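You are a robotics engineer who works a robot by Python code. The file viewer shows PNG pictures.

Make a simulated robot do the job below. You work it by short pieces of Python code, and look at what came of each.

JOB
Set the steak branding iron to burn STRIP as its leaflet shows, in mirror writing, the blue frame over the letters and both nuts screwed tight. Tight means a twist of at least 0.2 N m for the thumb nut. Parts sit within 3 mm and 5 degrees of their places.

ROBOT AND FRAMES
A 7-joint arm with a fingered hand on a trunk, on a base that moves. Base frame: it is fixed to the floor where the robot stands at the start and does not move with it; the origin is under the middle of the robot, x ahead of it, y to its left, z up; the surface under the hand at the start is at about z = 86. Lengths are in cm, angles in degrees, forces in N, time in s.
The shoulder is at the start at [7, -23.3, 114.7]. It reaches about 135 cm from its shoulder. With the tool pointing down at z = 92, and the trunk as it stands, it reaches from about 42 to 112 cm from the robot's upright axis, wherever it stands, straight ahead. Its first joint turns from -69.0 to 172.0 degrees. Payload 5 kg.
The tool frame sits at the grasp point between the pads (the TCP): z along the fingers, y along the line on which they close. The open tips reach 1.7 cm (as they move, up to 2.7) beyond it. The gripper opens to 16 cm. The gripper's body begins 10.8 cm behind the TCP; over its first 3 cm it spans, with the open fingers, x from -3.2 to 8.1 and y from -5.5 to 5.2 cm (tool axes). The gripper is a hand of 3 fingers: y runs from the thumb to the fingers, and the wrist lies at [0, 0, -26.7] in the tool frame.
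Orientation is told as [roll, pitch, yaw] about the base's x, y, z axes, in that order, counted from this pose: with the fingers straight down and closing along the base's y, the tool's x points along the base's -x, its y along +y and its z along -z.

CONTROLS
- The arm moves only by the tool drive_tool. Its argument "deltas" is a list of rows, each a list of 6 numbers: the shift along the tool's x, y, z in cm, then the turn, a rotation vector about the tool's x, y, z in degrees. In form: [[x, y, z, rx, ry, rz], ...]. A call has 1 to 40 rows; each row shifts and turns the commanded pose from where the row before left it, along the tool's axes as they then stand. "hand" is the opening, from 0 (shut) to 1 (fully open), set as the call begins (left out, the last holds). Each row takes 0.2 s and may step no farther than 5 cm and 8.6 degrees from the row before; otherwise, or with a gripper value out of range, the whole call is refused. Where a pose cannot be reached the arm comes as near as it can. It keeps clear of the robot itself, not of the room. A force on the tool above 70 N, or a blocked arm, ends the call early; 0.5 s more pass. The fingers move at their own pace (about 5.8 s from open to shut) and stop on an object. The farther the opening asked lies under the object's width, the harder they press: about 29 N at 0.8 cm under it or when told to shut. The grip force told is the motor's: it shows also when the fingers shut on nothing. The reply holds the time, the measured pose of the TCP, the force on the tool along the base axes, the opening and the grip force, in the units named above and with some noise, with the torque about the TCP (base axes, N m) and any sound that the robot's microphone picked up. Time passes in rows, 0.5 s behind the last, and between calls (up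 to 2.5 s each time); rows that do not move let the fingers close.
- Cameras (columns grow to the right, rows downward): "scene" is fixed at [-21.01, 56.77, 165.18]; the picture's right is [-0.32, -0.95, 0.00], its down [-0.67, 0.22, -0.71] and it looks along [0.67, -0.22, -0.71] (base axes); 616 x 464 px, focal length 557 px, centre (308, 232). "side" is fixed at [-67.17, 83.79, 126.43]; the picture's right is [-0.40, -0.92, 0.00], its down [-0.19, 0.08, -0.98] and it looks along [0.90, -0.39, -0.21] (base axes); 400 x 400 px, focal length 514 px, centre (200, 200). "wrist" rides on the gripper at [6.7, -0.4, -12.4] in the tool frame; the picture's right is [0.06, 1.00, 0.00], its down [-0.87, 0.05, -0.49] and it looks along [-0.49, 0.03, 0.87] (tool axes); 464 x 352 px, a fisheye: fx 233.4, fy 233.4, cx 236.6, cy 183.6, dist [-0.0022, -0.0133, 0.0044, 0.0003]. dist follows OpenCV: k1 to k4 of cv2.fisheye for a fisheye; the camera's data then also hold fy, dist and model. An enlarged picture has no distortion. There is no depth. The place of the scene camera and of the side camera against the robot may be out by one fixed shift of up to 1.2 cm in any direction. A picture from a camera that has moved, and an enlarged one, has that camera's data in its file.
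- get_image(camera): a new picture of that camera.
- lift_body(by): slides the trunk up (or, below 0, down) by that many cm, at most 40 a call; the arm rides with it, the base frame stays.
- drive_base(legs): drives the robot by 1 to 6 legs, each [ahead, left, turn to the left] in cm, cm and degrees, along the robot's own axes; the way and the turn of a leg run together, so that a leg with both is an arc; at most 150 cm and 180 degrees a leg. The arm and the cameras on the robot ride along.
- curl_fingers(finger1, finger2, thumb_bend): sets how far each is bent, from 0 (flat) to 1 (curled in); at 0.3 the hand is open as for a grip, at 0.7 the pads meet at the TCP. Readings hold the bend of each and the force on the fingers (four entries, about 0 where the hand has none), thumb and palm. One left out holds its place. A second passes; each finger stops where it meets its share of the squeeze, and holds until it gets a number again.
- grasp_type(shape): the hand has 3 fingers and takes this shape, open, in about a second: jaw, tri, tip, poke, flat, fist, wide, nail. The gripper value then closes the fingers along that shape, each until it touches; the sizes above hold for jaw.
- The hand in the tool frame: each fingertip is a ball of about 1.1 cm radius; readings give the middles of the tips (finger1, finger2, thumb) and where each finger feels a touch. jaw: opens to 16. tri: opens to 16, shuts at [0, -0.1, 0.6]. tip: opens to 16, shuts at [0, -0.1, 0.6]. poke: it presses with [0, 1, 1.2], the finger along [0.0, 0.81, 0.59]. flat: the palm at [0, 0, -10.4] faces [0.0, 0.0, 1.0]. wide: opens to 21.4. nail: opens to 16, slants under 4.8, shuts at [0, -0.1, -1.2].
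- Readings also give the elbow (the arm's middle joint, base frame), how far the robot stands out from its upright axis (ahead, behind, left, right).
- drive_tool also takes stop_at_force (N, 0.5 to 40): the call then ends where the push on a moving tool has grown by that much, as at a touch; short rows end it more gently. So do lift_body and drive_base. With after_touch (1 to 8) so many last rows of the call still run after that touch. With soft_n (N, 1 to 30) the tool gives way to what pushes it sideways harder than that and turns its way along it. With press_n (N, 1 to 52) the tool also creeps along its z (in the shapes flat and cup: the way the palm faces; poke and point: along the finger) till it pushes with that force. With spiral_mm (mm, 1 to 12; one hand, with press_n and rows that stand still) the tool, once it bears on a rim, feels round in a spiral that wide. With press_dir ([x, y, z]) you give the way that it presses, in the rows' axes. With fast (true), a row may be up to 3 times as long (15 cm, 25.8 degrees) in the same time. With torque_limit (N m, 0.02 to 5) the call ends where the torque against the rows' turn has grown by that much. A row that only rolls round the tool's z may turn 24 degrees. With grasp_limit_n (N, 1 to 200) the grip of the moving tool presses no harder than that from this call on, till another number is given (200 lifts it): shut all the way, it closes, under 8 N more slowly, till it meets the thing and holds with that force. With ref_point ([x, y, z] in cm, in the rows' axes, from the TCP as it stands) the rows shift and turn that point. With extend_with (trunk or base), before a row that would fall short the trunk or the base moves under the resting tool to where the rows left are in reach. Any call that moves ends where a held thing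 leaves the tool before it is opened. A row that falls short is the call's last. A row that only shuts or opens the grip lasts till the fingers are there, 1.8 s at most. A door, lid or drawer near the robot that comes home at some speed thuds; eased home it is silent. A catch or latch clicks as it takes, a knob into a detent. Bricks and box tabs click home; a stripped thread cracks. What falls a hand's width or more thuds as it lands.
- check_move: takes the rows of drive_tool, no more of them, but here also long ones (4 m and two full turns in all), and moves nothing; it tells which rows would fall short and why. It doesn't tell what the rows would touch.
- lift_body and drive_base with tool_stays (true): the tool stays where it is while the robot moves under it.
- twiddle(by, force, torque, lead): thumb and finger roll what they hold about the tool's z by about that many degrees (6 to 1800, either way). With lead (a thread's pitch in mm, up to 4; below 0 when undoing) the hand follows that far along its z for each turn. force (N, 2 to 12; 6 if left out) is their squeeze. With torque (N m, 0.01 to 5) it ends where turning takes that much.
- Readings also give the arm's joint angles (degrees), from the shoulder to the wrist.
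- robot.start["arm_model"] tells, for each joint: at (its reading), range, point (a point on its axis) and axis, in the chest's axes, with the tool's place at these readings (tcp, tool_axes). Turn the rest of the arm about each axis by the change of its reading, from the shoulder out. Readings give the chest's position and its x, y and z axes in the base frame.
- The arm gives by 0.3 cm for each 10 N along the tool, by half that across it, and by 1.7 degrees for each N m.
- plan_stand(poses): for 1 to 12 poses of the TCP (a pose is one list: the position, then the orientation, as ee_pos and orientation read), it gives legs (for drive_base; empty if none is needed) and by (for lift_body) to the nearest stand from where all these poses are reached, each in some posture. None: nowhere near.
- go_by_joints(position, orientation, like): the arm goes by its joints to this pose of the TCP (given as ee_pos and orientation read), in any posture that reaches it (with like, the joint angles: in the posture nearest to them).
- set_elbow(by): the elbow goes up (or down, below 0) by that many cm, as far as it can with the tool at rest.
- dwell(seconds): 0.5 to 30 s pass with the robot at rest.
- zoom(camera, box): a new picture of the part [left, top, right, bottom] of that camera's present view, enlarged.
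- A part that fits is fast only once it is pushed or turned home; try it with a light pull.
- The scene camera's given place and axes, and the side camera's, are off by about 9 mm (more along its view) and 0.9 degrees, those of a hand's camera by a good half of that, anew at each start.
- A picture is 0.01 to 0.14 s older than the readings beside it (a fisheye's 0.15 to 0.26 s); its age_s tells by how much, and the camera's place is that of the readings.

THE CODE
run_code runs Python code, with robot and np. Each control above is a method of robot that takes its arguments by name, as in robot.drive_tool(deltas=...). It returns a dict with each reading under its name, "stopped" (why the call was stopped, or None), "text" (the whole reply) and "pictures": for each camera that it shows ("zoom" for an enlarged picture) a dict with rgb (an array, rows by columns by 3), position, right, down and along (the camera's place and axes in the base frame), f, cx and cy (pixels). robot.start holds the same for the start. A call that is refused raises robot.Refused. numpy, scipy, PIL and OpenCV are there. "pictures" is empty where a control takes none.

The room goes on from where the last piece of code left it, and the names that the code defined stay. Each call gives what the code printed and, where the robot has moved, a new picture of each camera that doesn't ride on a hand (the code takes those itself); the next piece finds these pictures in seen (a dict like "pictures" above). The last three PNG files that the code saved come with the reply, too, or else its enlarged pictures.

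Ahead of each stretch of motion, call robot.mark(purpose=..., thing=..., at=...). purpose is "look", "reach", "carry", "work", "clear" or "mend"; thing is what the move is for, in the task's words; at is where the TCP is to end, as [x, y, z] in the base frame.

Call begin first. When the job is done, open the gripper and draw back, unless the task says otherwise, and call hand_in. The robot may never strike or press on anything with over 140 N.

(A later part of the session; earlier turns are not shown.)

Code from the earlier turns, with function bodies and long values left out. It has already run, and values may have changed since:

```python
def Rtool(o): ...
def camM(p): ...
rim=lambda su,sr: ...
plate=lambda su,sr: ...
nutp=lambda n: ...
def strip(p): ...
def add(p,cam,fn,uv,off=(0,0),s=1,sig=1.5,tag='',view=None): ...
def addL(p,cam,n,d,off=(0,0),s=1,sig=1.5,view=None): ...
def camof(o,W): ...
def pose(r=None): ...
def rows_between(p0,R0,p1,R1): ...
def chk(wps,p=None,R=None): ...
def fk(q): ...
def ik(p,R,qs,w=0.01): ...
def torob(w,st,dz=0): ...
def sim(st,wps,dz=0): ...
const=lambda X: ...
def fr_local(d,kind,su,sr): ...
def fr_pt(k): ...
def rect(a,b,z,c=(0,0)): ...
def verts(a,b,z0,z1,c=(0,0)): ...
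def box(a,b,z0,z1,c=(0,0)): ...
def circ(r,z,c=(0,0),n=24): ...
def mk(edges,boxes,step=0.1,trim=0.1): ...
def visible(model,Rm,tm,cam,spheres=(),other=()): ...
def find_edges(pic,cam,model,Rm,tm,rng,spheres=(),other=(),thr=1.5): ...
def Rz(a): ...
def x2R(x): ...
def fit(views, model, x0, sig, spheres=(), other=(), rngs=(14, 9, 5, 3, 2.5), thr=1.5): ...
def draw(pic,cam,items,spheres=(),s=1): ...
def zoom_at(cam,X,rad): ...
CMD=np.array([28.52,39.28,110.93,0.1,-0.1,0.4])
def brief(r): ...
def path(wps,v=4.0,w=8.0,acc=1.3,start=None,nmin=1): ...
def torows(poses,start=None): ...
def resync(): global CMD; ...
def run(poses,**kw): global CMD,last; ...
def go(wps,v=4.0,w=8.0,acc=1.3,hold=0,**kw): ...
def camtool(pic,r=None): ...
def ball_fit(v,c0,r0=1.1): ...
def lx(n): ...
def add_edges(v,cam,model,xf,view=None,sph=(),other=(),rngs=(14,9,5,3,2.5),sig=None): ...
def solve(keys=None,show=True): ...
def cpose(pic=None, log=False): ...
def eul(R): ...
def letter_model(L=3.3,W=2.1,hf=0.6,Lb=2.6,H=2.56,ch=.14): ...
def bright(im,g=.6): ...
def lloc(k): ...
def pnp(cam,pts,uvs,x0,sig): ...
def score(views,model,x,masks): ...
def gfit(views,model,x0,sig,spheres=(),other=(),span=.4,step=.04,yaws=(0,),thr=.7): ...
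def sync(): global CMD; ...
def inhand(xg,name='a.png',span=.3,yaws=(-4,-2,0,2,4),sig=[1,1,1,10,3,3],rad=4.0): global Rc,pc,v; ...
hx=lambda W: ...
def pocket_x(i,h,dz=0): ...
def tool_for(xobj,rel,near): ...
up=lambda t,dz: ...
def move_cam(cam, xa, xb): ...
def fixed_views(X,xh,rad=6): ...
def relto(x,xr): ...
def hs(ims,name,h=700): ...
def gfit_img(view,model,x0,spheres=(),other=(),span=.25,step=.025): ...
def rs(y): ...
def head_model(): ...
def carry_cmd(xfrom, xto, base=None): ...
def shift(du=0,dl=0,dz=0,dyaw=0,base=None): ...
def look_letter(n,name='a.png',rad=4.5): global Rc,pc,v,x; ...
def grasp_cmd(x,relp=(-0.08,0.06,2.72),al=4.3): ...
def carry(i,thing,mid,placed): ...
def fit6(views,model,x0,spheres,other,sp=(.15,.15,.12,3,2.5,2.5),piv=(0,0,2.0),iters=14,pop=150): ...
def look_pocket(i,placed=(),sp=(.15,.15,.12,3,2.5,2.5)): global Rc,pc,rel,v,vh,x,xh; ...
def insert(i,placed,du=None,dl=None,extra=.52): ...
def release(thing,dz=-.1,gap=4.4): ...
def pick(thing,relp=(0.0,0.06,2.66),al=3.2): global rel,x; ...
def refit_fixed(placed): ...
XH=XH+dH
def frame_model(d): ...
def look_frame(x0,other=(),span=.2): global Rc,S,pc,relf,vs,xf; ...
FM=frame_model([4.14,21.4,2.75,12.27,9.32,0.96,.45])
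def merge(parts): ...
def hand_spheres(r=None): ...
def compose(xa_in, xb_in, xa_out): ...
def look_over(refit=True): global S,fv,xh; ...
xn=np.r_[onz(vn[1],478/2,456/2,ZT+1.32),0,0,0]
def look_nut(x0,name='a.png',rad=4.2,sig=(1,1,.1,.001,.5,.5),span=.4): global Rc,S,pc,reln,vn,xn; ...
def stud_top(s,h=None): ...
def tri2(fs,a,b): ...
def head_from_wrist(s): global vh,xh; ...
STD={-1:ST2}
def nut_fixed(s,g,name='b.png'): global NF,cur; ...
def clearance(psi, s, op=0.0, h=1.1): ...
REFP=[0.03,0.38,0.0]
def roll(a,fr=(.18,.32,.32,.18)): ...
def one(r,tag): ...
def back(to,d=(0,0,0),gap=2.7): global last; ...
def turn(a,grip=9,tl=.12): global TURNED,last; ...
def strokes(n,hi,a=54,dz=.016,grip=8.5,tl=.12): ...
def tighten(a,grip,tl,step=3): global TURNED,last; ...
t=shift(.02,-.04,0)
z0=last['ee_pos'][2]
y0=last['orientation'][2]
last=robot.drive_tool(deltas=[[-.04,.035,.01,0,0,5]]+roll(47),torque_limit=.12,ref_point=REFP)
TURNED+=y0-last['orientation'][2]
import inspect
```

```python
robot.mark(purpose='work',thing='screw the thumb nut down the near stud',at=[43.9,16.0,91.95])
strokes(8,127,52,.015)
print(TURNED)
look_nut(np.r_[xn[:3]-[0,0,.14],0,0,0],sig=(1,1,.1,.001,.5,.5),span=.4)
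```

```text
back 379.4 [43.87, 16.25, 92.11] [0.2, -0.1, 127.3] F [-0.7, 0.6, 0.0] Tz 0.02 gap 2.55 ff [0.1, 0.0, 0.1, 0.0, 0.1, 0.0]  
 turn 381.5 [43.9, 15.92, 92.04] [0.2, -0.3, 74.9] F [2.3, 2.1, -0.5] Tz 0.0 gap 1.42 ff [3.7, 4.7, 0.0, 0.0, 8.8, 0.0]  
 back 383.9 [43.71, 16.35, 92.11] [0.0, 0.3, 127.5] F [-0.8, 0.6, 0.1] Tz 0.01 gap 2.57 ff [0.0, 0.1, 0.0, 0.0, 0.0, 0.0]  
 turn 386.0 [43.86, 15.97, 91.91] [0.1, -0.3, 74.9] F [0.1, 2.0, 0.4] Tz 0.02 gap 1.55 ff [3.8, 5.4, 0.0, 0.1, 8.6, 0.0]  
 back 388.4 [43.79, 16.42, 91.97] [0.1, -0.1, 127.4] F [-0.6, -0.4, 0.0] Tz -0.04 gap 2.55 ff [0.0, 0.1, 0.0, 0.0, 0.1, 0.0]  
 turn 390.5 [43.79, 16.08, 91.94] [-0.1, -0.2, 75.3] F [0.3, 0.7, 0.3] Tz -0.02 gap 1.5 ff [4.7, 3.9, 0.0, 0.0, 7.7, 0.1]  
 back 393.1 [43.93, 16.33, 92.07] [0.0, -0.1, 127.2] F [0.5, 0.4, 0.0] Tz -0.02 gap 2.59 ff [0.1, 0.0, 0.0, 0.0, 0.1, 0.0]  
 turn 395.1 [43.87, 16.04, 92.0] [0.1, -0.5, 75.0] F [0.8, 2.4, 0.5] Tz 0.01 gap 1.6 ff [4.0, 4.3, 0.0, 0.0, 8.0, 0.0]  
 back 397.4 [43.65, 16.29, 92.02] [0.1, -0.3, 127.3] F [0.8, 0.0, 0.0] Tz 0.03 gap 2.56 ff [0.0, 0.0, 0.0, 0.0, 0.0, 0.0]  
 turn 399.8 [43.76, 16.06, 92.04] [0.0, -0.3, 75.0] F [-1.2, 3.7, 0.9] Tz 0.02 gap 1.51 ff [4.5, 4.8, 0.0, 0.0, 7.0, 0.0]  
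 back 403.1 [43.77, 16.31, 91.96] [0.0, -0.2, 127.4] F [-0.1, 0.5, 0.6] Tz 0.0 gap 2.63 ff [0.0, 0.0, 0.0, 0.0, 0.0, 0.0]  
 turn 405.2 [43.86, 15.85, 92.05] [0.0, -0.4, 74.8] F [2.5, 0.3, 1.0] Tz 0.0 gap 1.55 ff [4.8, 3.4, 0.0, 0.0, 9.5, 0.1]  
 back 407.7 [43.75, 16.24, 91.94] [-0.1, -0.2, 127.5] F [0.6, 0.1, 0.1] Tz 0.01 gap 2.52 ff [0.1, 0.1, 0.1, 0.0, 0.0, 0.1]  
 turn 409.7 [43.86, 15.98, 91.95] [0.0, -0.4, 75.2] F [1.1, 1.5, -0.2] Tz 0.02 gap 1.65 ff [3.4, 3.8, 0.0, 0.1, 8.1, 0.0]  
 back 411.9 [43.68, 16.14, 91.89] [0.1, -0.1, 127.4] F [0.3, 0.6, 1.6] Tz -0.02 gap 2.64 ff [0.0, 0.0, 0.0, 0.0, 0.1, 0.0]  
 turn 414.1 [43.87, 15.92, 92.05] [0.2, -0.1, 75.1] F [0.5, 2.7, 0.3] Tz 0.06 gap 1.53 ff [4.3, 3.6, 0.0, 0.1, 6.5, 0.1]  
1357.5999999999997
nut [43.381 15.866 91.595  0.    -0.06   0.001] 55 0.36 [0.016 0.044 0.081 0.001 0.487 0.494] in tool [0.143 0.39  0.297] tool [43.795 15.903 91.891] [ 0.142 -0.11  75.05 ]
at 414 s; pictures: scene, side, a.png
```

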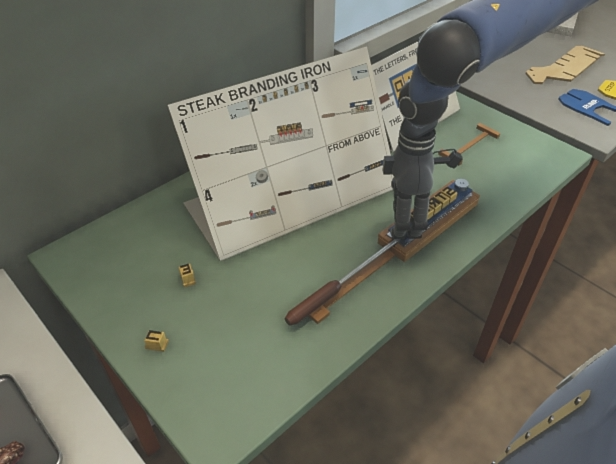

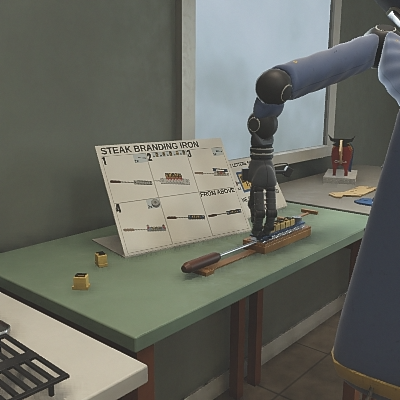

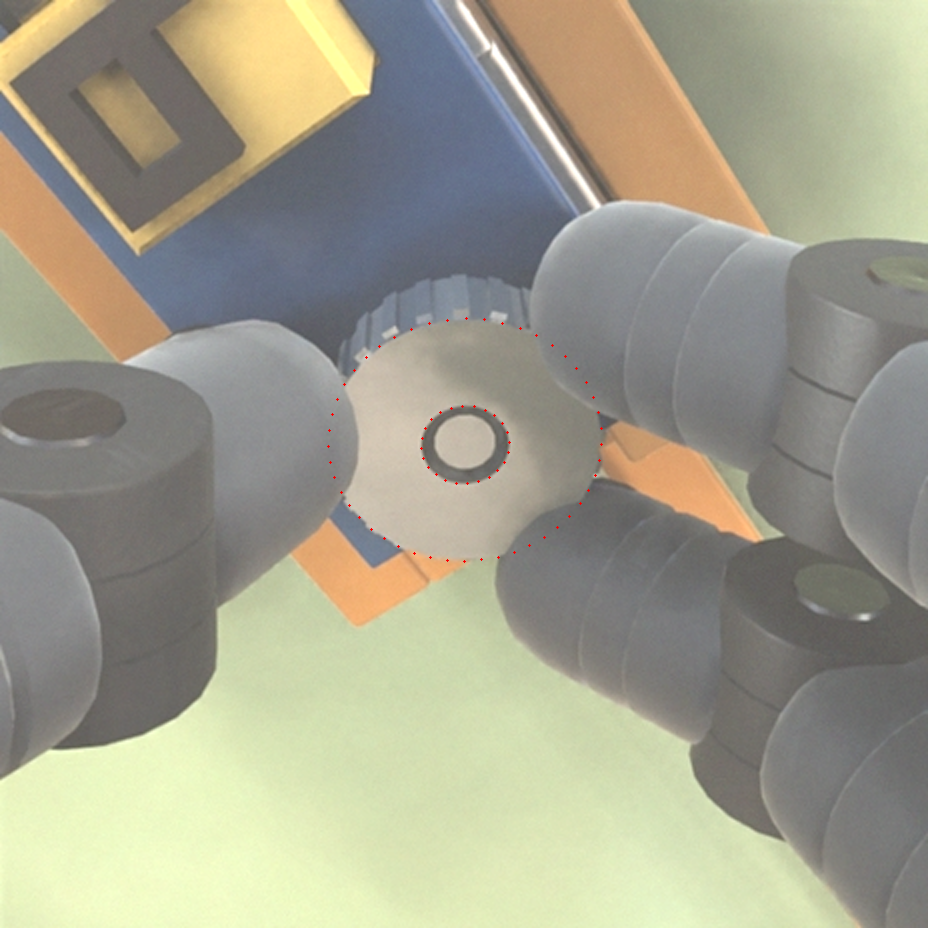

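```python
strokes(7,127,52,.004)
print(TURNED, last['stopped'])
look_nut(np.r_[xn[:3]-[0,0,.08],0,0,0],sig=(1,1,.1,.001,.5,.5),span=.4)
```

```text
back 416.4 [43.69, 16.2, 92.02] [0.0, 0.1, 127.1] F [-0.6, 0.3, -0.2] Tz 0.03 gap 2.5 ff [0.0, 0.0, 0.1, 0.0, 0.1, 0.1]  
 turn 418.5 [43.83, 16.07, 91.96] [0.2, 0.0, 74.5] F [3.1, 0.2, 0.1] Tz 0.0 gap 1.43 ff [4.4, 4.4, 0.0, 0.1, 9.2, 0.0]  
 back 421.1 [43.74, 16.37, 91.94] [0.2, -0.1, 127.5] F [0.2, 0.1, 0.3] Tz -0.02 gap 2.55 ff [0.0, 0.0, 0.0, 0.0, 0.0, 0.0]  
 turn 423.2 [43.92, 16.08, 92.02] [0.2, -0.3, 75.4] F [1.2, 0.9, 0.5] Tz 0.13 gap 1.58 ff [5.8, 4.6, 0.0, 0.0, 7.9, 0.0]  
1462.2999999999995 None
nut [43.477 15.958 91.535  0.     0.033 -0.013] 55 0.12 [0.015 0.042 0.078 0.001 0.483 0.493] in tool [0.065 0.43  0.483] tool [43.91  15.911 92.018] [ 0.057 -0.261 75.41 ]
at 423 s; pictures: scene, side, a.png
```

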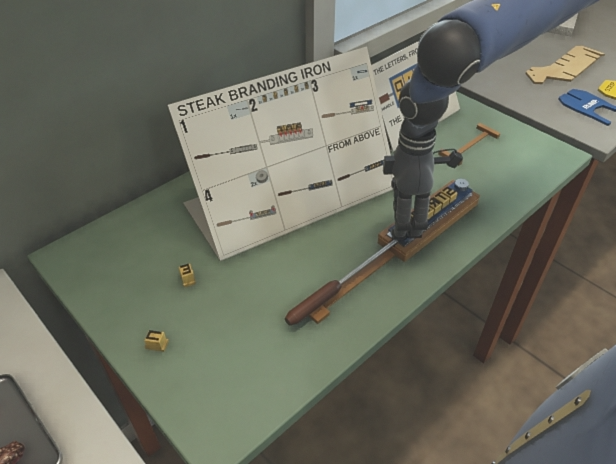

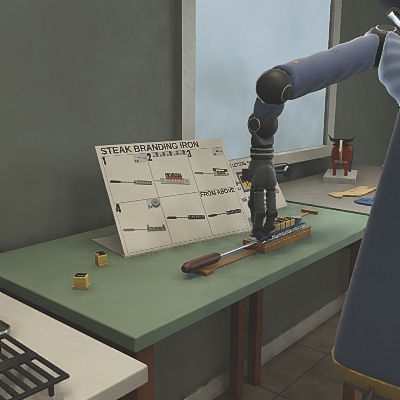

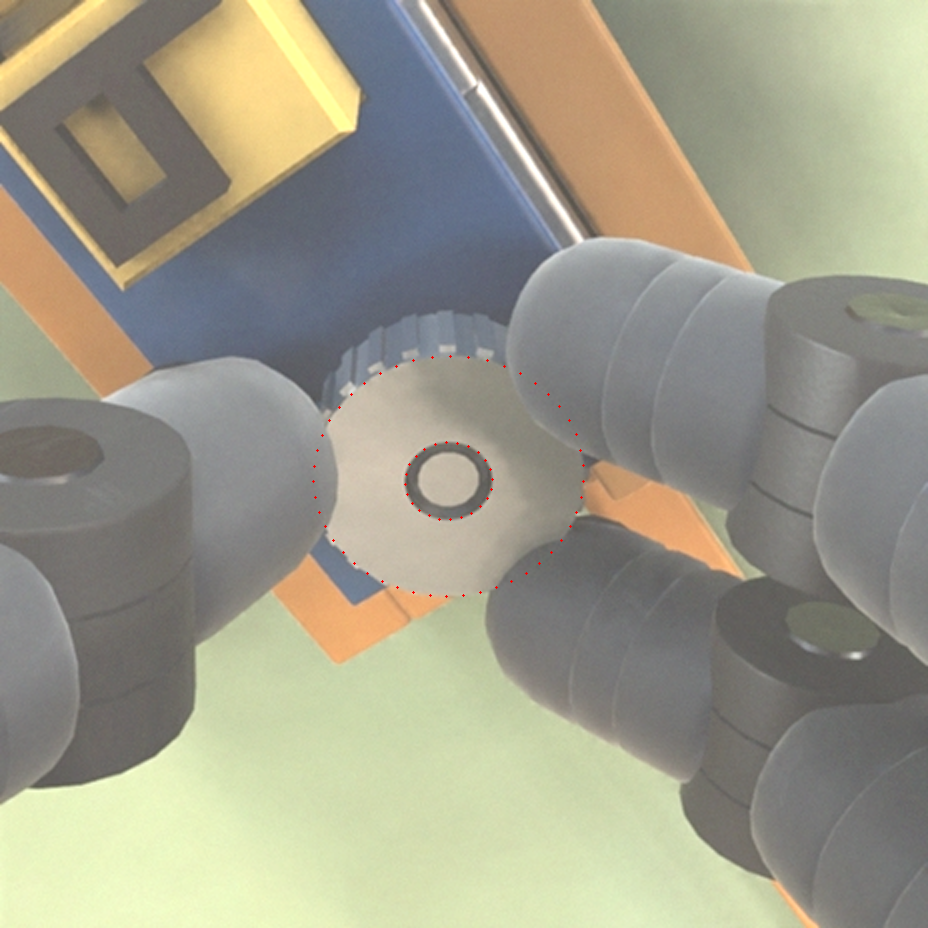

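```python
robot.mark(purpose='work',thing='tighten the thumb nut on the near stud',at=[43.9,16.0,91.93])
back(127,(0,0,.04))
tighten(51,18,.3)
print(TURNED,last['stopped']); print(last['text'])
look_nut(np.r_[xn[:3],0,0,0],sig=(1,1,.1,.001,.5,.5),span=.4)
```

```text
back 425.4 [43.78, 16.27, 91.79] [0.1, -0.3, 127.1] F [-0.4, -0.9, 0.2] Tz 0.0 gap 2.64 ff [0.0, 0.0, 0.0, 0.0, 0.0, 0.0]  
 tight 430.2 [43.78, 16.04, 91.91] [0.3, -0.4, 76.2] F [2.6, -0.1, -0.2] Tz 0.19 gap 1.54 ff [13.3, 8.2, 0.0, 0.0, 19.1, 0.0]  
[0.01, -0.04, 0.19] [[1.57, 1.73, 0.61], [-1.49, 1.6, 0.63], [0.04, -1.88, 0.38]] [[0.96, 1.26, 0.54], [-0.84, 1.18, 0.6], [0.05, -0.94, 0.6]]
1513.1999999999996 None
clock: 430.2
ee_pos: [43.78, 16.04, 91.91]
orientation: [0.3, -0.4, 76.2]
wrist_force: [2.6, -0.1, -0.2]
wrist_torque: [0.01, -0.04, 0.19]
finger_gap: 1.54
grip_force: 18.1
shape: tip
bend: [0.67, 0.67, 0.66]
finger forces: [13.3, 8.2, 0.0, 0.0, 19.1, 0.0]
fingertips: [[1.57, 1.73, 0.61], [-1.49, 1.6, 0.63], [0.04, -1.88, 0.38]]
touch: [[0.96, 1.26, 0.54], [-0.84, 1.18, 0.6], [0.05, -0.94, 0.6]]
joint angles: [130.5, 47.2, -120.6, 136.0, -71.3, 18.5, 35.9]
elbow: [48.21, -25.19, 139.47]
joints allow a turn about the tool's z of: [130.0, -210.0]
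trunk travel left (down, up): [-53.6, 40.4]
robot x, y, heading: [-14.86, 12.03, 27.5]
stands out: [60.8, 28.0, 28.0, 72.4]
chest position: [-14.52, 11.77, 114.57]
chest axes: [[0.8874, 0.461, -0.0038], [-0.4609, 0.8874, 0.0045], [0.0055, -0.0022, 1.0]]
nut [43.473 15.999 91.523  0.    -0.017 -0.002] 55 0.21 [0.015 0.041 0.078 0.001 0.484 0.493] in tool [0.124 0.389 0.328] tool [43.88  16.026 91.851] [ 0.147 -0.272 76.268]
at 430 s; pictures: scene, side, a.png
```

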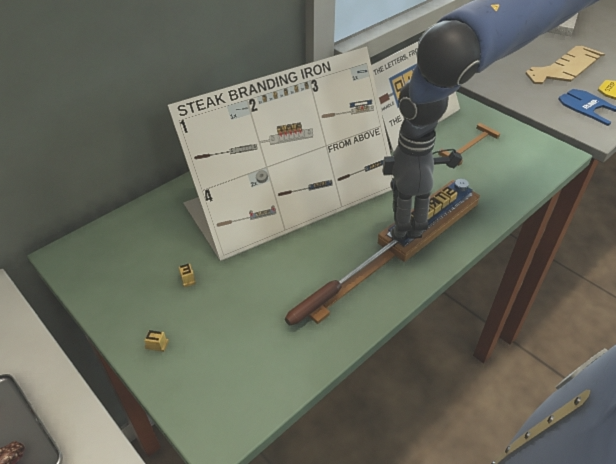

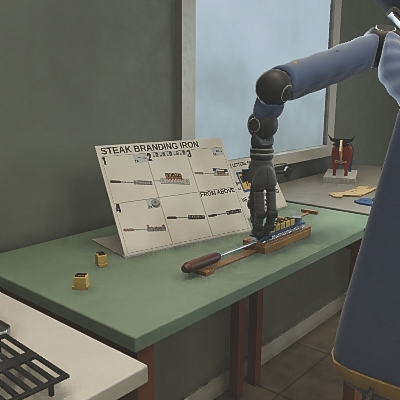

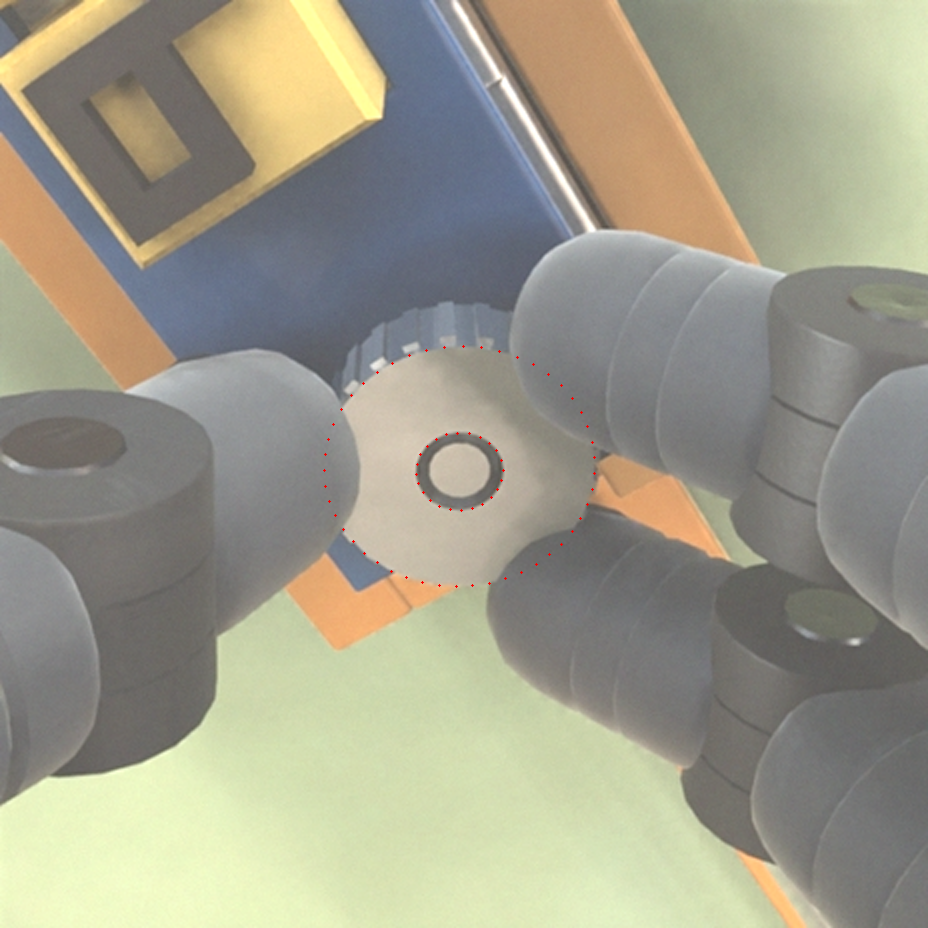

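```python
back(127,(0,0,0))
tighten(51,18,.3)
print(TURNED,last['stopped']); print(last['text'])
look_nut(np.r_[xn[:3],0,0,0],sig=(1,1,.1,.001,.5,.5),span=.4)
```

```text
back 432.7 [43.59, 16.25, 92.08] [0.0, 0.1, 127.0] F [0.4, -0.6, 0.6] Tz 0.01 gap 2.67 ff [0.0, 0.0, 0.1, 0.0, 0.0, 0.0]  
 tight 439.7 [43.96, 16.03, 92.05] [-0.2, -0.4, 76.7] F [4.2, 1.4, 4.2] Tz 0.28 gap 1.51 ff [15.2, 9.8, 0.0, 0.0, 20.2, 0.0]  
[-0.02, -0.05, 0.28] [[1.52, 1.73, 0.64], [-1.6, 1.68, 0.57], [-0.02, -1.83, 0.35]] [[0.84, 1.38, 0.72], [-0.91, 1.39, 0.66], [0.1, -0.93, 0.64]]
1563.4999999999995 None
clock: 439.7
ee_pos: [43.96, 16.03, 92.05]
orientation: [-0.2, -0.4, 76.7]
wrist_force: [4.2, 1.4, 4.2]
wrist_torque: [-0.02, -0.05, 0.28]
finger_gap: 1.51
grip_force: 18.1
shape: tip
bend: [0.67, 0.67, 0.66]
finger forces: [15.2, 9.8, 0.0, 0.0, 20.2, 0.0]
fingertips: [[1.52, 1.73, 0.64], [-1.6, 1.68, 0.57], [-0.02, -1.83, 0.35]]
touch: [[0.84, 1.38, 0.72], [-0.91, 1.39, 0.66], [0.1, -0.93, 0.64]]
joint angles: [130.5, 47.2, -120.4, 136.1, -71.6, 18.3, 35.5]
elbow: [47.98, -25.34, 139.71]
joints allow a turn about the tool's z of: [130.0, -210.0]
trunk travel left (down, up): [-53.6, 40.4]
robot x, y, heading: [-14.87, 12.03, 27.5]
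stands out: [60.8, 28.0, 28.0, 72.3]
chest position: [-14.59, 11.79, 114.7]
chest axes: [[0.8874, 0.4609, -0.0036], [-0.4609, 0.8874, 0.0042], [0.0051, -0.002, 1.0]]
nut [43.466 15.942 91.515  0.    -0.01  -0.008] 51 0.17 [0.016 0.042 0.081 0.001 0.486 0.494] in tool [0.125 0.435 0.553] tool [43.916 15.96  92.07 ] [-0.175 -0.372 76.686]
at 440 s; pictures: scene, side, a.png
```

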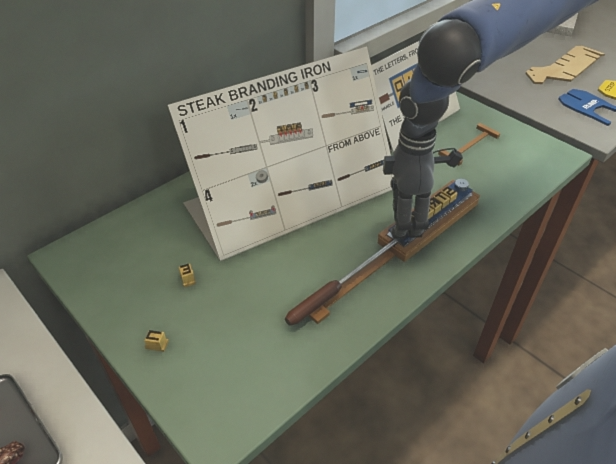

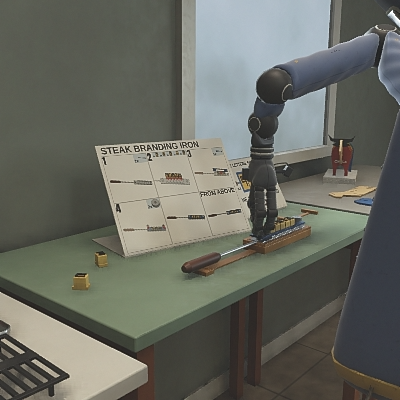

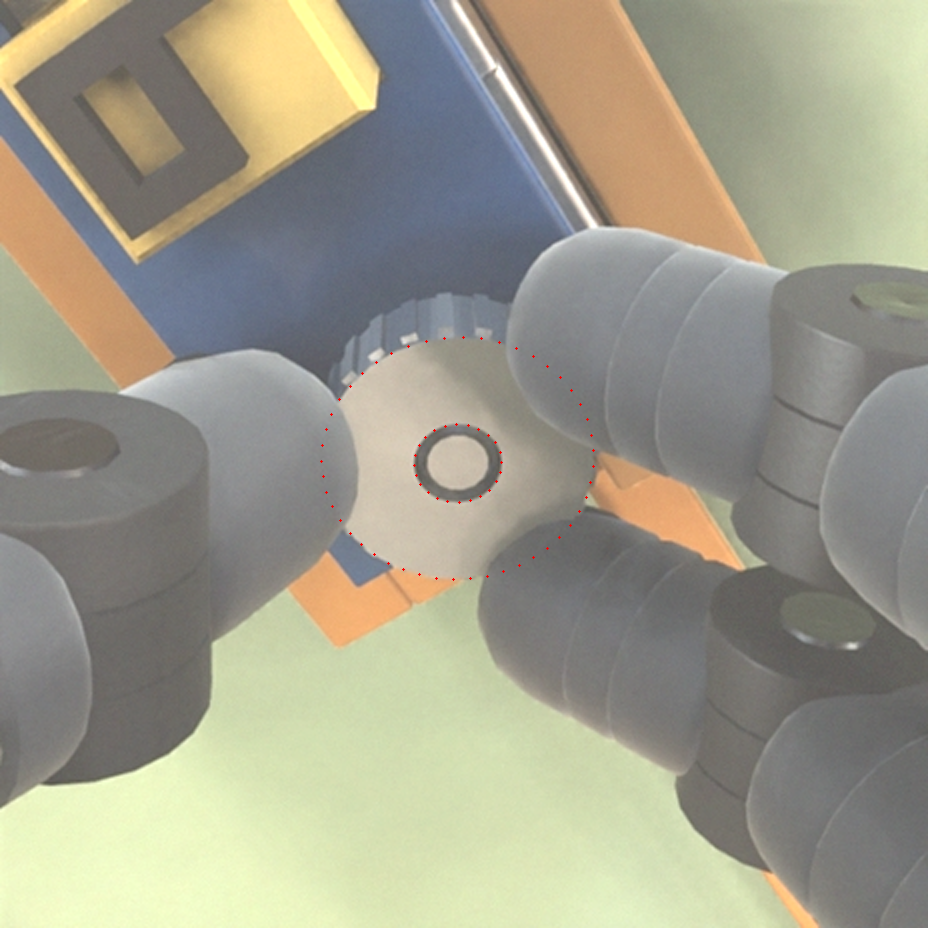

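```python
T=[];F=[]
for i in range(10):
    r=robot.get_image(camera='wrist')
    if 'wrist_torque' in r: T.append(r['wrist_torque']);F.append(r['wrist_force'])
print(r.get('clock'),np.mean(T,0),np.std(T,0),np.mean(F,0))
fv=fixed_views(XH[:3]+[0,0,.5],XH,8.3)
hs([draw(*f,[(FM,XH+[0,0,.55,0,0,0])],(),2) for f in fv],'b.png',750)
print(XH)
```

```text
numpy/_core/fromnumeric.py:3860: RuntimeWarning: Mean of empty slice.
  return _methods._mean(a, axis=axis, dtype=dtype,
numpy/_core/_methods.py:144: RuntimeWarning: invalid value encountered in scalar divide
  ret = ret.dtype.type(ret / rcount)
numpy/_core/_methods.py:222: RuntimeWarning: Degrees of freedom <= 0 for slice
  ret = _var(a, axis=axis, dtype=dtype, out=out, ddof=ddof,
numpy/_core/_methods.py:180: RuntimeWarning: invalid value encountered in divide
  arrmean = um.true_divide(arrmean, div, out=arrmean,
numpy/_core/_methods.py:214: RuntimeWarning: invalid value encountered in scalar divide
  ret = ret.dtype.type(ret / rcount)
None nan nan nan
[47.326  7.806 89.397 24.89   0.     0.   ]
at 440 s; pictures: b.png
```

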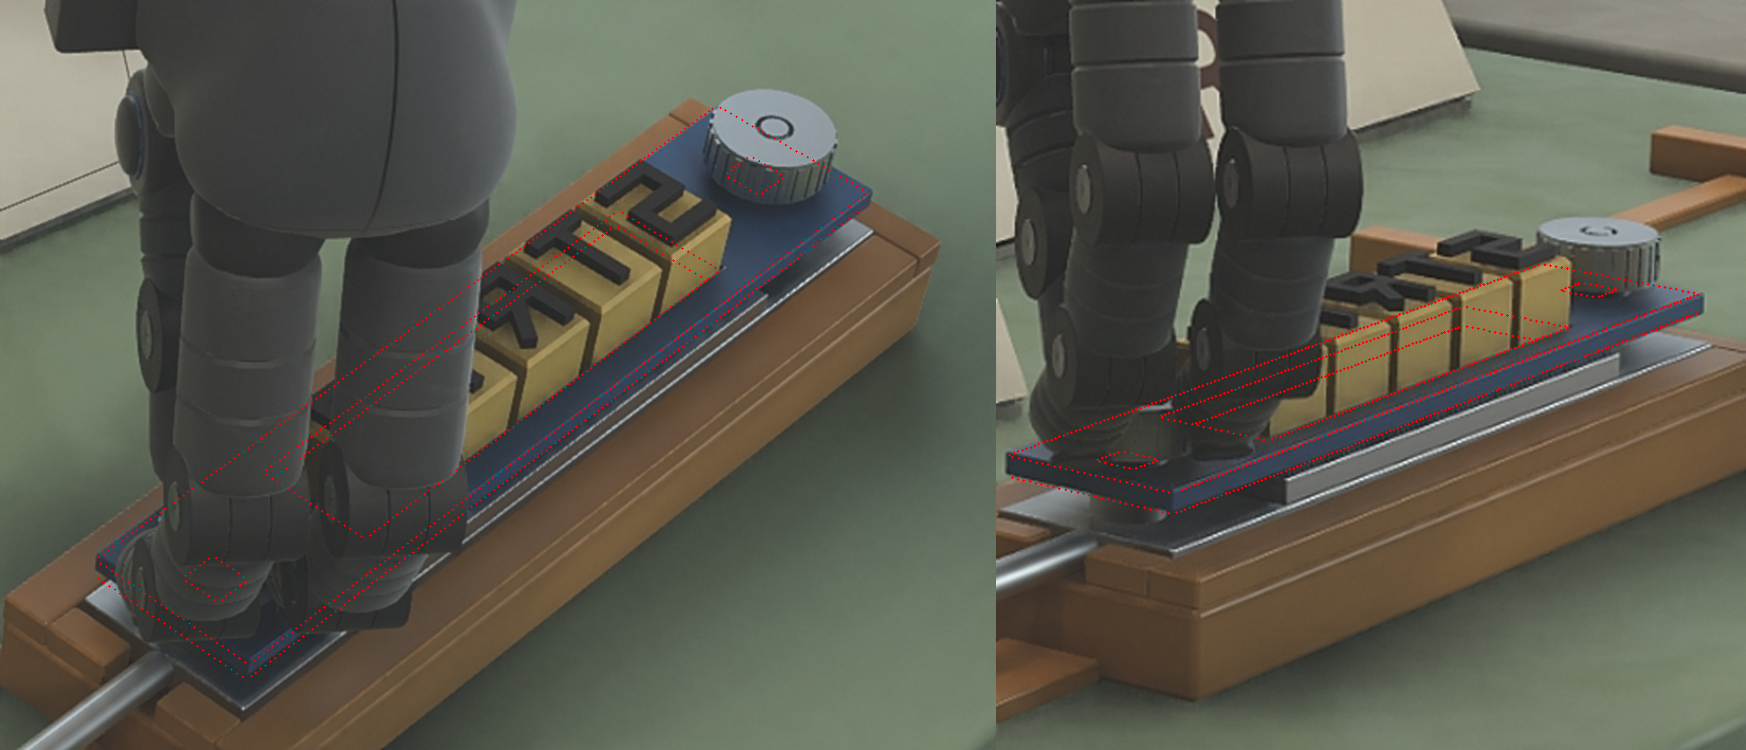

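```python
r=robot.dwell(seconds=1.0); print(r['text'])
```

```text
clock: 440.7
ee_pos: [43.96, 16.04, 92.06]
orientation: [-0.3, -0.3, 76.2]
wrist_force: [3.0, -0.3, 4.4]
mean force: [3.07, 0.18, 4.19]
wrist_torque: [-0.04, -0.07, 0.3]
finger_gap: 1.51
grip_force: 18.2
shape: tip
bend: [0.67, 0.67, 0.66]
finger forces: [16.5, 9.1, 0.0, 0.0, 19.9, 0.0]
fingertips: [[1.52, 1.73, 0.64], [-1.6, 1.68, 0.57], [-0.02, -1.83, 0.35]]
touch: [[0.96, 1.37, 0.7], [-0.89, 1.28, 0.68], [0.13, -0.97, 0.65]]
joint angles: [130.4, 47.2, -120.4, 136.2, -71.6, 18.2, 36.1]
elbow: [48.05, -25.25, 139.6]
trunk travel left (down, up): [-53.6, 40.4]
robot x, y, heading: [-14.87, 12.03, 27.5]
stands out: [60.8, 28.0, 28.0, 72.3]
chest position: [-14.6, 11.77, 114.7]
chest axes: [[0.8874, 0.4609, -0.0035], [-0.4609, 0.8874, 0.0043], [0.005, -0.0022, 1.0]]
at 441 s; pictures: scene, side
```

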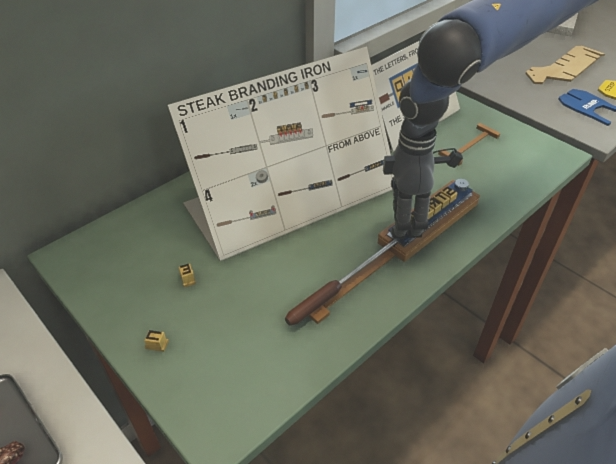

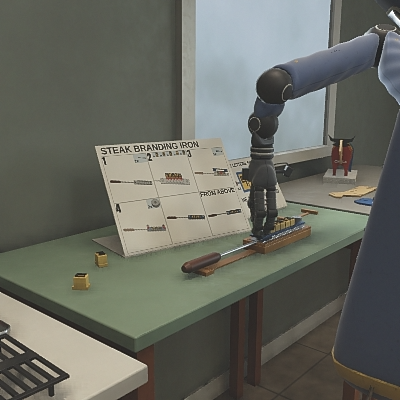

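```python
print(STD,REFP,[stud_top(s) for s in(1,-1)])
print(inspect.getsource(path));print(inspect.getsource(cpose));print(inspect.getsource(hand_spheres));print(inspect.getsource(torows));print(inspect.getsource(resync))
nut_fixed(-1,STD[-1])
print(NF)
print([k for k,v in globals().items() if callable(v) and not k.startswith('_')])
```

```text
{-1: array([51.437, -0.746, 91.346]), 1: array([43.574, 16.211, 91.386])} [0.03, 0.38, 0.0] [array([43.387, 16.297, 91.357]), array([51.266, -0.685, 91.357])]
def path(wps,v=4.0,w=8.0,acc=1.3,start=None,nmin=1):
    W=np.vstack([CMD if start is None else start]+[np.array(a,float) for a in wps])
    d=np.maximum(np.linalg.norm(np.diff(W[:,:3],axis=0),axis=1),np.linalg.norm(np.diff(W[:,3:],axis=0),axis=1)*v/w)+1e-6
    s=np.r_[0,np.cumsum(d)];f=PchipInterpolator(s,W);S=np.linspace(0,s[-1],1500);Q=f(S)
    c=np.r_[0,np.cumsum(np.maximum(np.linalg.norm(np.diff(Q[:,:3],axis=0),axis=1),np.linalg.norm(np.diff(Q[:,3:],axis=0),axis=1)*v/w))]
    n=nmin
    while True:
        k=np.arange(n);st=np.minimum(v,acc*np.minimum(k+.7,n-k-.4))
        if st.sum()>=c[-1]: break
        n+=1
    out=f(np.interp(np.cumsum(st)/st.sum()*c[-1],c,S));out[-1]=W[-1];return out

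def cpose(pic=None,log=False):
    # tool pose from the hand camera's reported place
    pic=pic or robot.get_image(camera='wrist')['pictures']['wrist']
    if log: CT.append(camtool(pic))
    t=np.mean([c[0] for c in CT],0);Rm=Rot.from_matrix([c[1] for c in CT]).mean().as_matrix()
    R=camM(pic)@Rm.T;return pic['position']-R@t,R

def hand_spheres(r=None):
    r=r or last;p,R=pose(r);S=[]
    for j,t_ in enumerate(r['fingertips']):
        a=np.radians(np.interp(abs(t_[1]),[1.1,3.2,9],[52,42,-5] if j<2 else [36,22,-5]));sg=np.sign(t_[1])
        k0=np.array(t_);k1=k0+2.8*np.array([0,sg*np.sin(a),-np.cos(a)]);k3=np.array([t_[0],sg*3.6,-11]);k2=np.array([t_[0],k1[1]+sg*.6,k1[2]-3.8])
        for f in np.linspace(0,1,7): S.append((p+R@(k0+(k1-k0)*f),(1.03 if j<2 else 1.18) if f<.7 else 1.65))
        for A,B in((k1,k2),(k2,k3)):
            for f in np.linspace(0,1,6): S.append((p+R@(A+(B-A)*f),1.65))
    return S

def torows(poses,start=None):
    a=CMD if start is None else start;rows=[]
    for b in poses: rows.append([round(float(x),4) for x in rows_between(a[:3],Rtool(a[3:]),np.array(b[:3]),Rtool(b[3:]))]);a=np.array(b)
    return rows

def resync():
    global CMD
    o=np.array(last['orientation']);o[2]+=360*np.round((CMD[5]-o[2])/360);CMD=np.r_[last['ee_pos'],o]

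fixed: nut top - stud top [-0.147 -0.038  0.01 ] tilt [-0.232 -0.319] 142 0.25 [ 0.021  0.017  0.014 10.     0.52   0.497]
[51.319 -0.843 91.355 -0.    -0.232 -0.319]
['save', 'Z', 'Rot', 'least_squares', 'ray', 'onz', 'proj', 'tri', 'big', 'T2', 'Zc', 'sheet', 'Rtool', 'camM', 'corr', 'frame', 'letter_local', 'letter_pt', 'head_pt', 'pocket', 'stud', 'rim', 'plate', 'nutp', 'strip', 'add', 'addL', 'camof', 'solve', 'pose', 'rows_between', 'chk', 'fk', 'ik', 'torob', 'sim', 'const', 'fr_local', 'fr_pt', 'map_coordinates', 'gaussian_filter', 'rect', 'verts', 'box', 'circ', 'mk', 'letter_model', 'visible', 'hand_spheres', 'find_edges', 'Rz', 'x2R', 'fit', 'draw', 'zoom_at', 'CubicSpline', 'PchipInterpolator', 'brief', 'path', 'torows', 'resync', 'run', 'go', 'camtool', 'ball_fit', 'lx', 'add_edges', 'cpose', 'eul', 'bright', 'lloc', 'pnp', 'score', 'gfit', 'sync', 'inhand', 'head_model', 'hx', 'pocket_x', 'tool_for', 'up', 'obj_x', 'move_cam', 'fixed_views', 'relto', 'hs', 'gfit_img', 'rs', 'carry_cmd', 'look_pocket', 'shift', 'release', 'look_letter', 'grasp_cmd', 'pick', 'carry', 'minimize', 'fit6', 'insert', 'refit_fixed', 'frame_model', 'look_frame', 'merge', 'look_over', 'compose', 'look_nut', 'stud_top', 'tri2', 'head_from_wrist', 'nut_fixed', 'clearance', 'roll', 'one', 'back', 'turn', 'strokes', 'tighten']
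at 441 s; pictures: b.png
```

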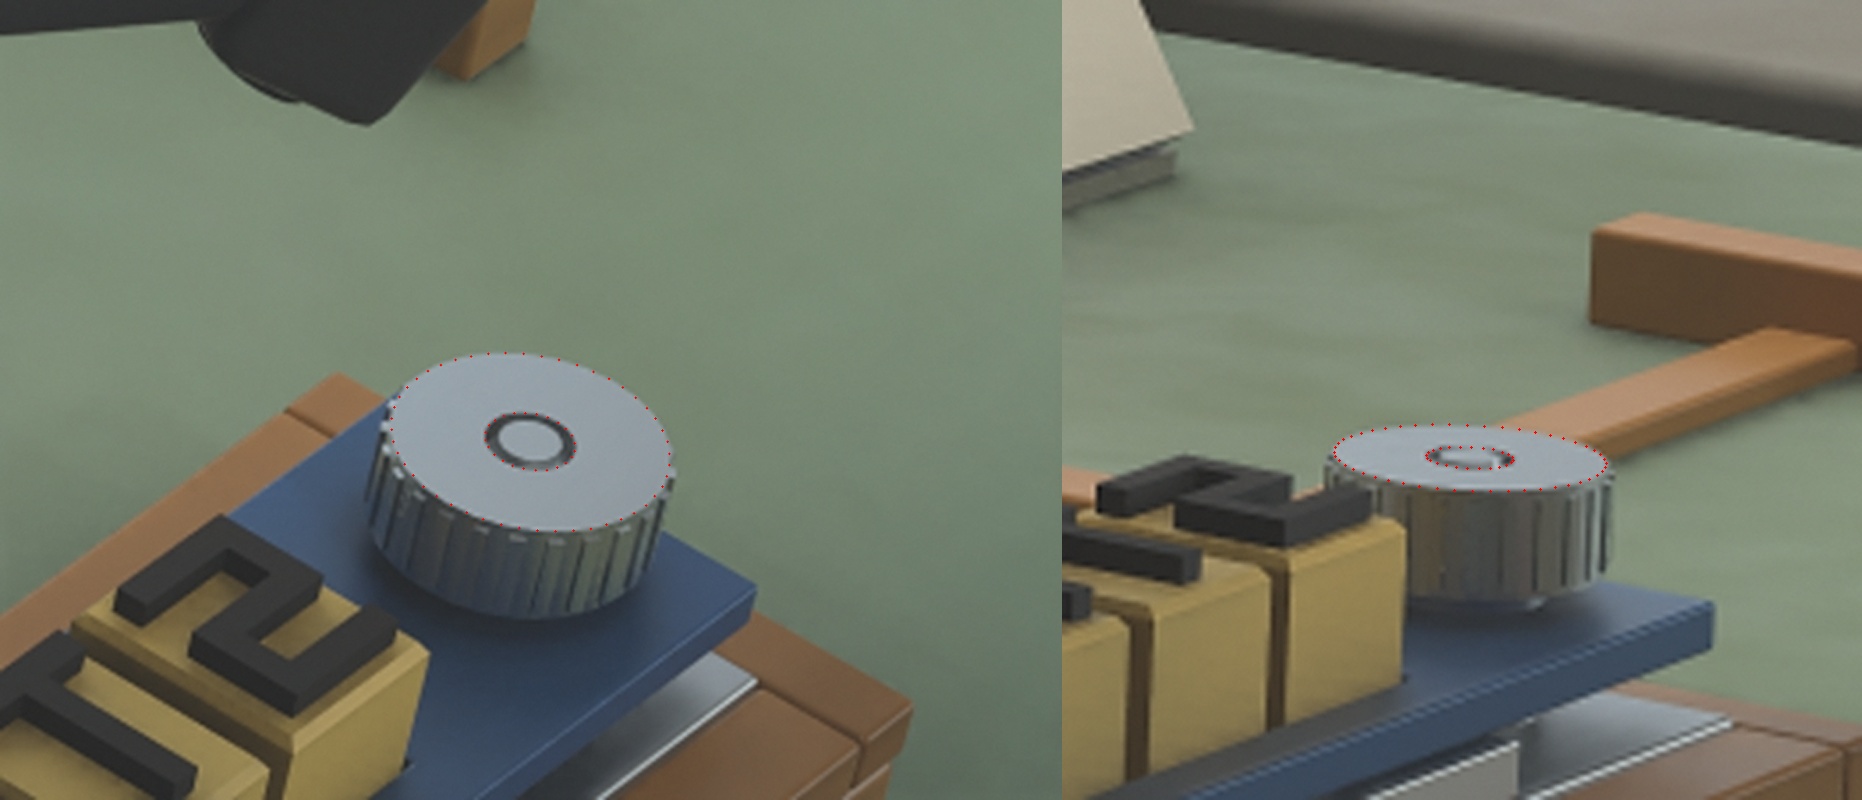

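```python
for psi in(95,105,115,125,135,145): print(psi,[round(clearance(psi,-1,op),2) for op in(0,.6,.9,1.1)])
print('near',[round(clearance(76.5,1,op),2) for op in(0,.6,.9,1.1)])
# near nut: wrist-camera place vs STD
print(xn[:3]-STD[1], NF[:3]-STD[-1])
nf=np.array([51.33,-0.88,91.5])
def at_nut(c,psi,z): 
    p=np.array(c)-Rtool([0,0,psi])@np.array([.07,.4,0]);return np.r_[p[:2],z,0,0,psi]
G=at_nut(nf,132,91.97);print(G)
W=[np.r_[CMD[:2],95.6,0,0,77],np.r_[45.2,13.2,97,0,0,86],np.r_[G[0]-.8,G[1]+1.8,97,0,0,126],np.r_[G[:2],95.3,0,0,132]]
ps=path(W,3.5,8,1.2);print(np.round(ps,2))
_=robot.check_move(deltas=torows(list(ps)+[G]));print(_['text'])
```

```text
95 [np.float64(0.02), np.float64(-0.0), np.float64(-0.0), np.float64(0.01)]
105 [np.float64(0.37), np.float64(0.38), np.float64(0.43), np.float64(0.5)]
115 [np.float64(0.65), np.float64(0.78), np.float64(0.91), np.float64(1.02)]
125 [np.float64(0.95), np.float64(1.22), np.float64(1.39), np.float64(1.52)]
135 [np.float64(1.29), np.float64(1.45), np.float64(1.53), np.float64(1.6)]
145 [np.float64(0.95), np.float64(0.94), np.float64(0.98), np.float64(1.03)]
near [np.float64(0.58), np.float64(0.51), np.float64(0.52), np.float64(0.55)]
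[-0.109 -0.27   0.129] [-0.118 -0.097  0.01 ]
[ 51.58  -0.56  91.97   0.     0.   132.  ]
[[ 43.96  16.03  92.85  -0.15  -0.3   76.71]
 [ 43.96  16.03  94.79  -0.03  -0.06  76.84]
 [ 44.61  14.53  96.73   0.     0.    81.81]
 [ 45.68  12.15  97.     0.     0.    89.43]
 [ 46.74   9.85  97.     0.     0.    97.04]
 [ 47.81   7.58  97.     0.     0.   104.65]
 [ 48.88   5.32  97.     0.     0.   112.26]
 [ 49.94   3.07  97.     0.     0.   119.87]
 [ 50.87   1.04  96.96   0.     0.   126.65]
 [ 51.39  -0.14  95.8    0.     0.   130.59]
 [ 51.58  -0.56  95.3    0.     0.   132.  ]]
every row is in reach
fingertips at the last pose, as now bent (base frame): [[50.9, -3.0, 91.3], [49.0, -0.7, 91.3], [52.6, 0.4, 91.5]]
at 441 s; pictures: scene, side
```

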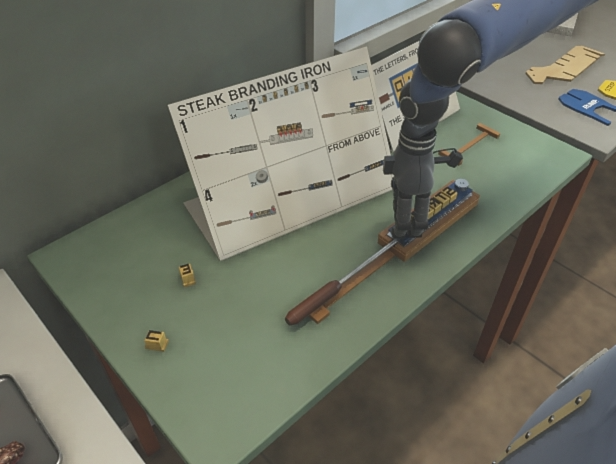

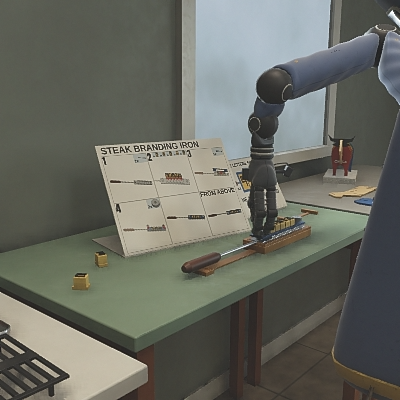

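```python
release('thumb nut on the near stud',dz=0,gap=3.3)
print(last['finger_gap'],last['wrist_torque'])
assert last['finger_gap']>2.6 and not last['stopped']
robot.mark(purpose='reach',thing='thumb nut on the far stud',at=[float(a) for a in G[:3]])
go(W,3.5,8,1.2)
look_nut(np.r_[nf,0,0,0],sig=(1,1,.1,.001,.5,.5),span=.5,rad=5)
```

```text
stop: None | t 443.0 pos [43.99, 15.93, 92.09] ori [-0.2, -0.3, 76.6] F [0.2, -0.5, -0.6] T [0.0, 0.0, 0.03] gap 3.39 grip 0.0 ff [0.0, 0.0, 0.1, 0.0, 0.0, 0.1] 
  tips [[1.49, 2.68, 0.6], [-1.49, 2.74, 0.64], [0.03, -2.77, 0.51]] q [130.4, 47.2, -120.4, 136.1, -71.6, 18.3, 35.5] cmd [43.96 16.03 92.05 -0.2  -0.4  76.7 ]
   {'mean force': [-0.6, -0.01, 0.45], "joints allow a turn about the tool's z of": [130.0, -210.0]}
3.39 [0.0, 0.0, 0.03]
stop: None | t 445.6 pos [51.37, -0.82, 95.22] ori [0.2, -0.1, 131.1] F [0.0, 0.5, -0.3] T [0.01, -0.03, -0.03] gap 3.35 grip 0.0 ff [0.1, 0.0, 0.0, 0.0, 0.0, 0.0] 
  tips [[1.49, 2.68, 0.6], [-1.49, 2.74, 0.64], [0.03, -2.77, 0.51]] q [145.4, 65.1, -133.3, 131.6, -83.2, 21.0, -44.4] cmd [ 51.58  -0.56  95.3    0.     0.   132.  ]
   {"joints allow a turn about the tool's z of": [210.0, -120.0]}
nut [51.323 -1.424 91.483 -0.    -0.016 -0.017] 71 0.31 [0.027 0.024 0.082 0.001 0.493 0.492] in tool [0.509 0.357 3.813] tool [51.27  -0.809 95.296] [  0.13   -0.163 131.181]
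at 446 s; pictures: scene, side, a.png
```

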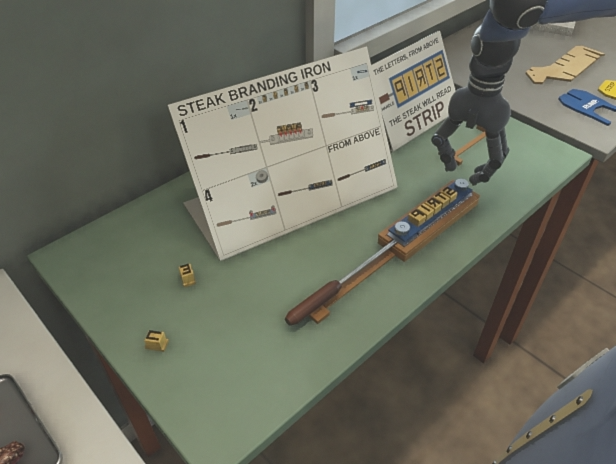

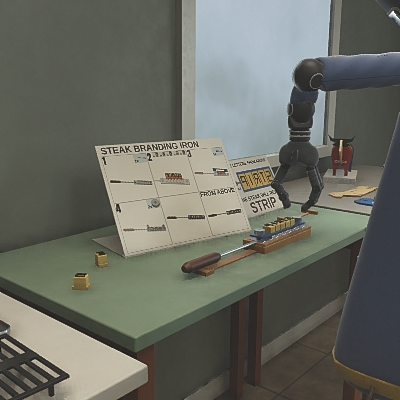

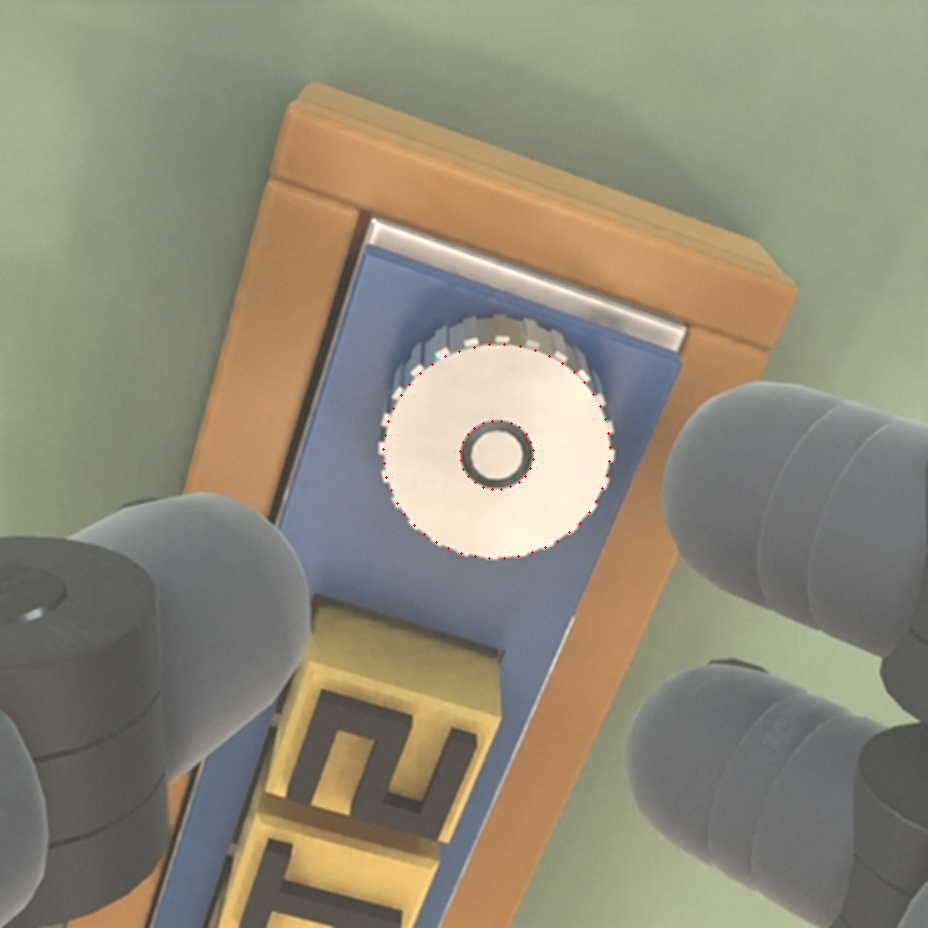

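```python
RL=[]
for i in range(3):
    look_nut(np.r_[xn[:2],91.5,0,0,0],sig=(1,1,.1,.001,.5,.5),span=.6,rad=5);RL.append(reln[0])
print(np.mean(RL,0))
fv=fixed_views(XH[:3]+[0,0,.5],XH,8.3)
hs([draw(*f,[(FM,XH+[0,0,.55,0,0,0])],(),2) for f in fv],'b.png',750)
from PIL import Image
z=robot.zoom(camera='scene',box=[360,25,480,155])['pictures']['zoom']['rgb'];Image.fromarray(z).resize((z.shape[1]*2,z.shape[0]*2),Image.LANCZOS).save('c.png')
```

```text
nut [51.319 -1.425 91.488 -0.    -0.016 -0.011] 71 0.25 [0.027 0.024 0.082 0.001 0.493 0.492] in tool [0.506 0.361 3.807] tool [51.272 -0.809 95.295] [  0.131  -0.162 131.18 ]
nut [51.325 -1.424 91.483 -0.    -0.021 -0.019] 71 0.28 [0.027 0.024 0.082 0.001 0.493 0.492] in tool [0.507 0.358 3.811] tool [51.274 -0.809 95.294] [  0.132  -0.161 131.179]
nut [51.32  -1.426 91.489  0.    -0.016 -0.01 ] 71 0.28 [0.027 0.024 0.082 0.001 0.493 0.492] in tool [0.504 0.363 3.804] tool [51.275 -0.809 95.293] [  0.133  -0.16  131.177]
[0.506 0.361 3.807]
at 446 s; pictures: a.png, b.png, c.png
```

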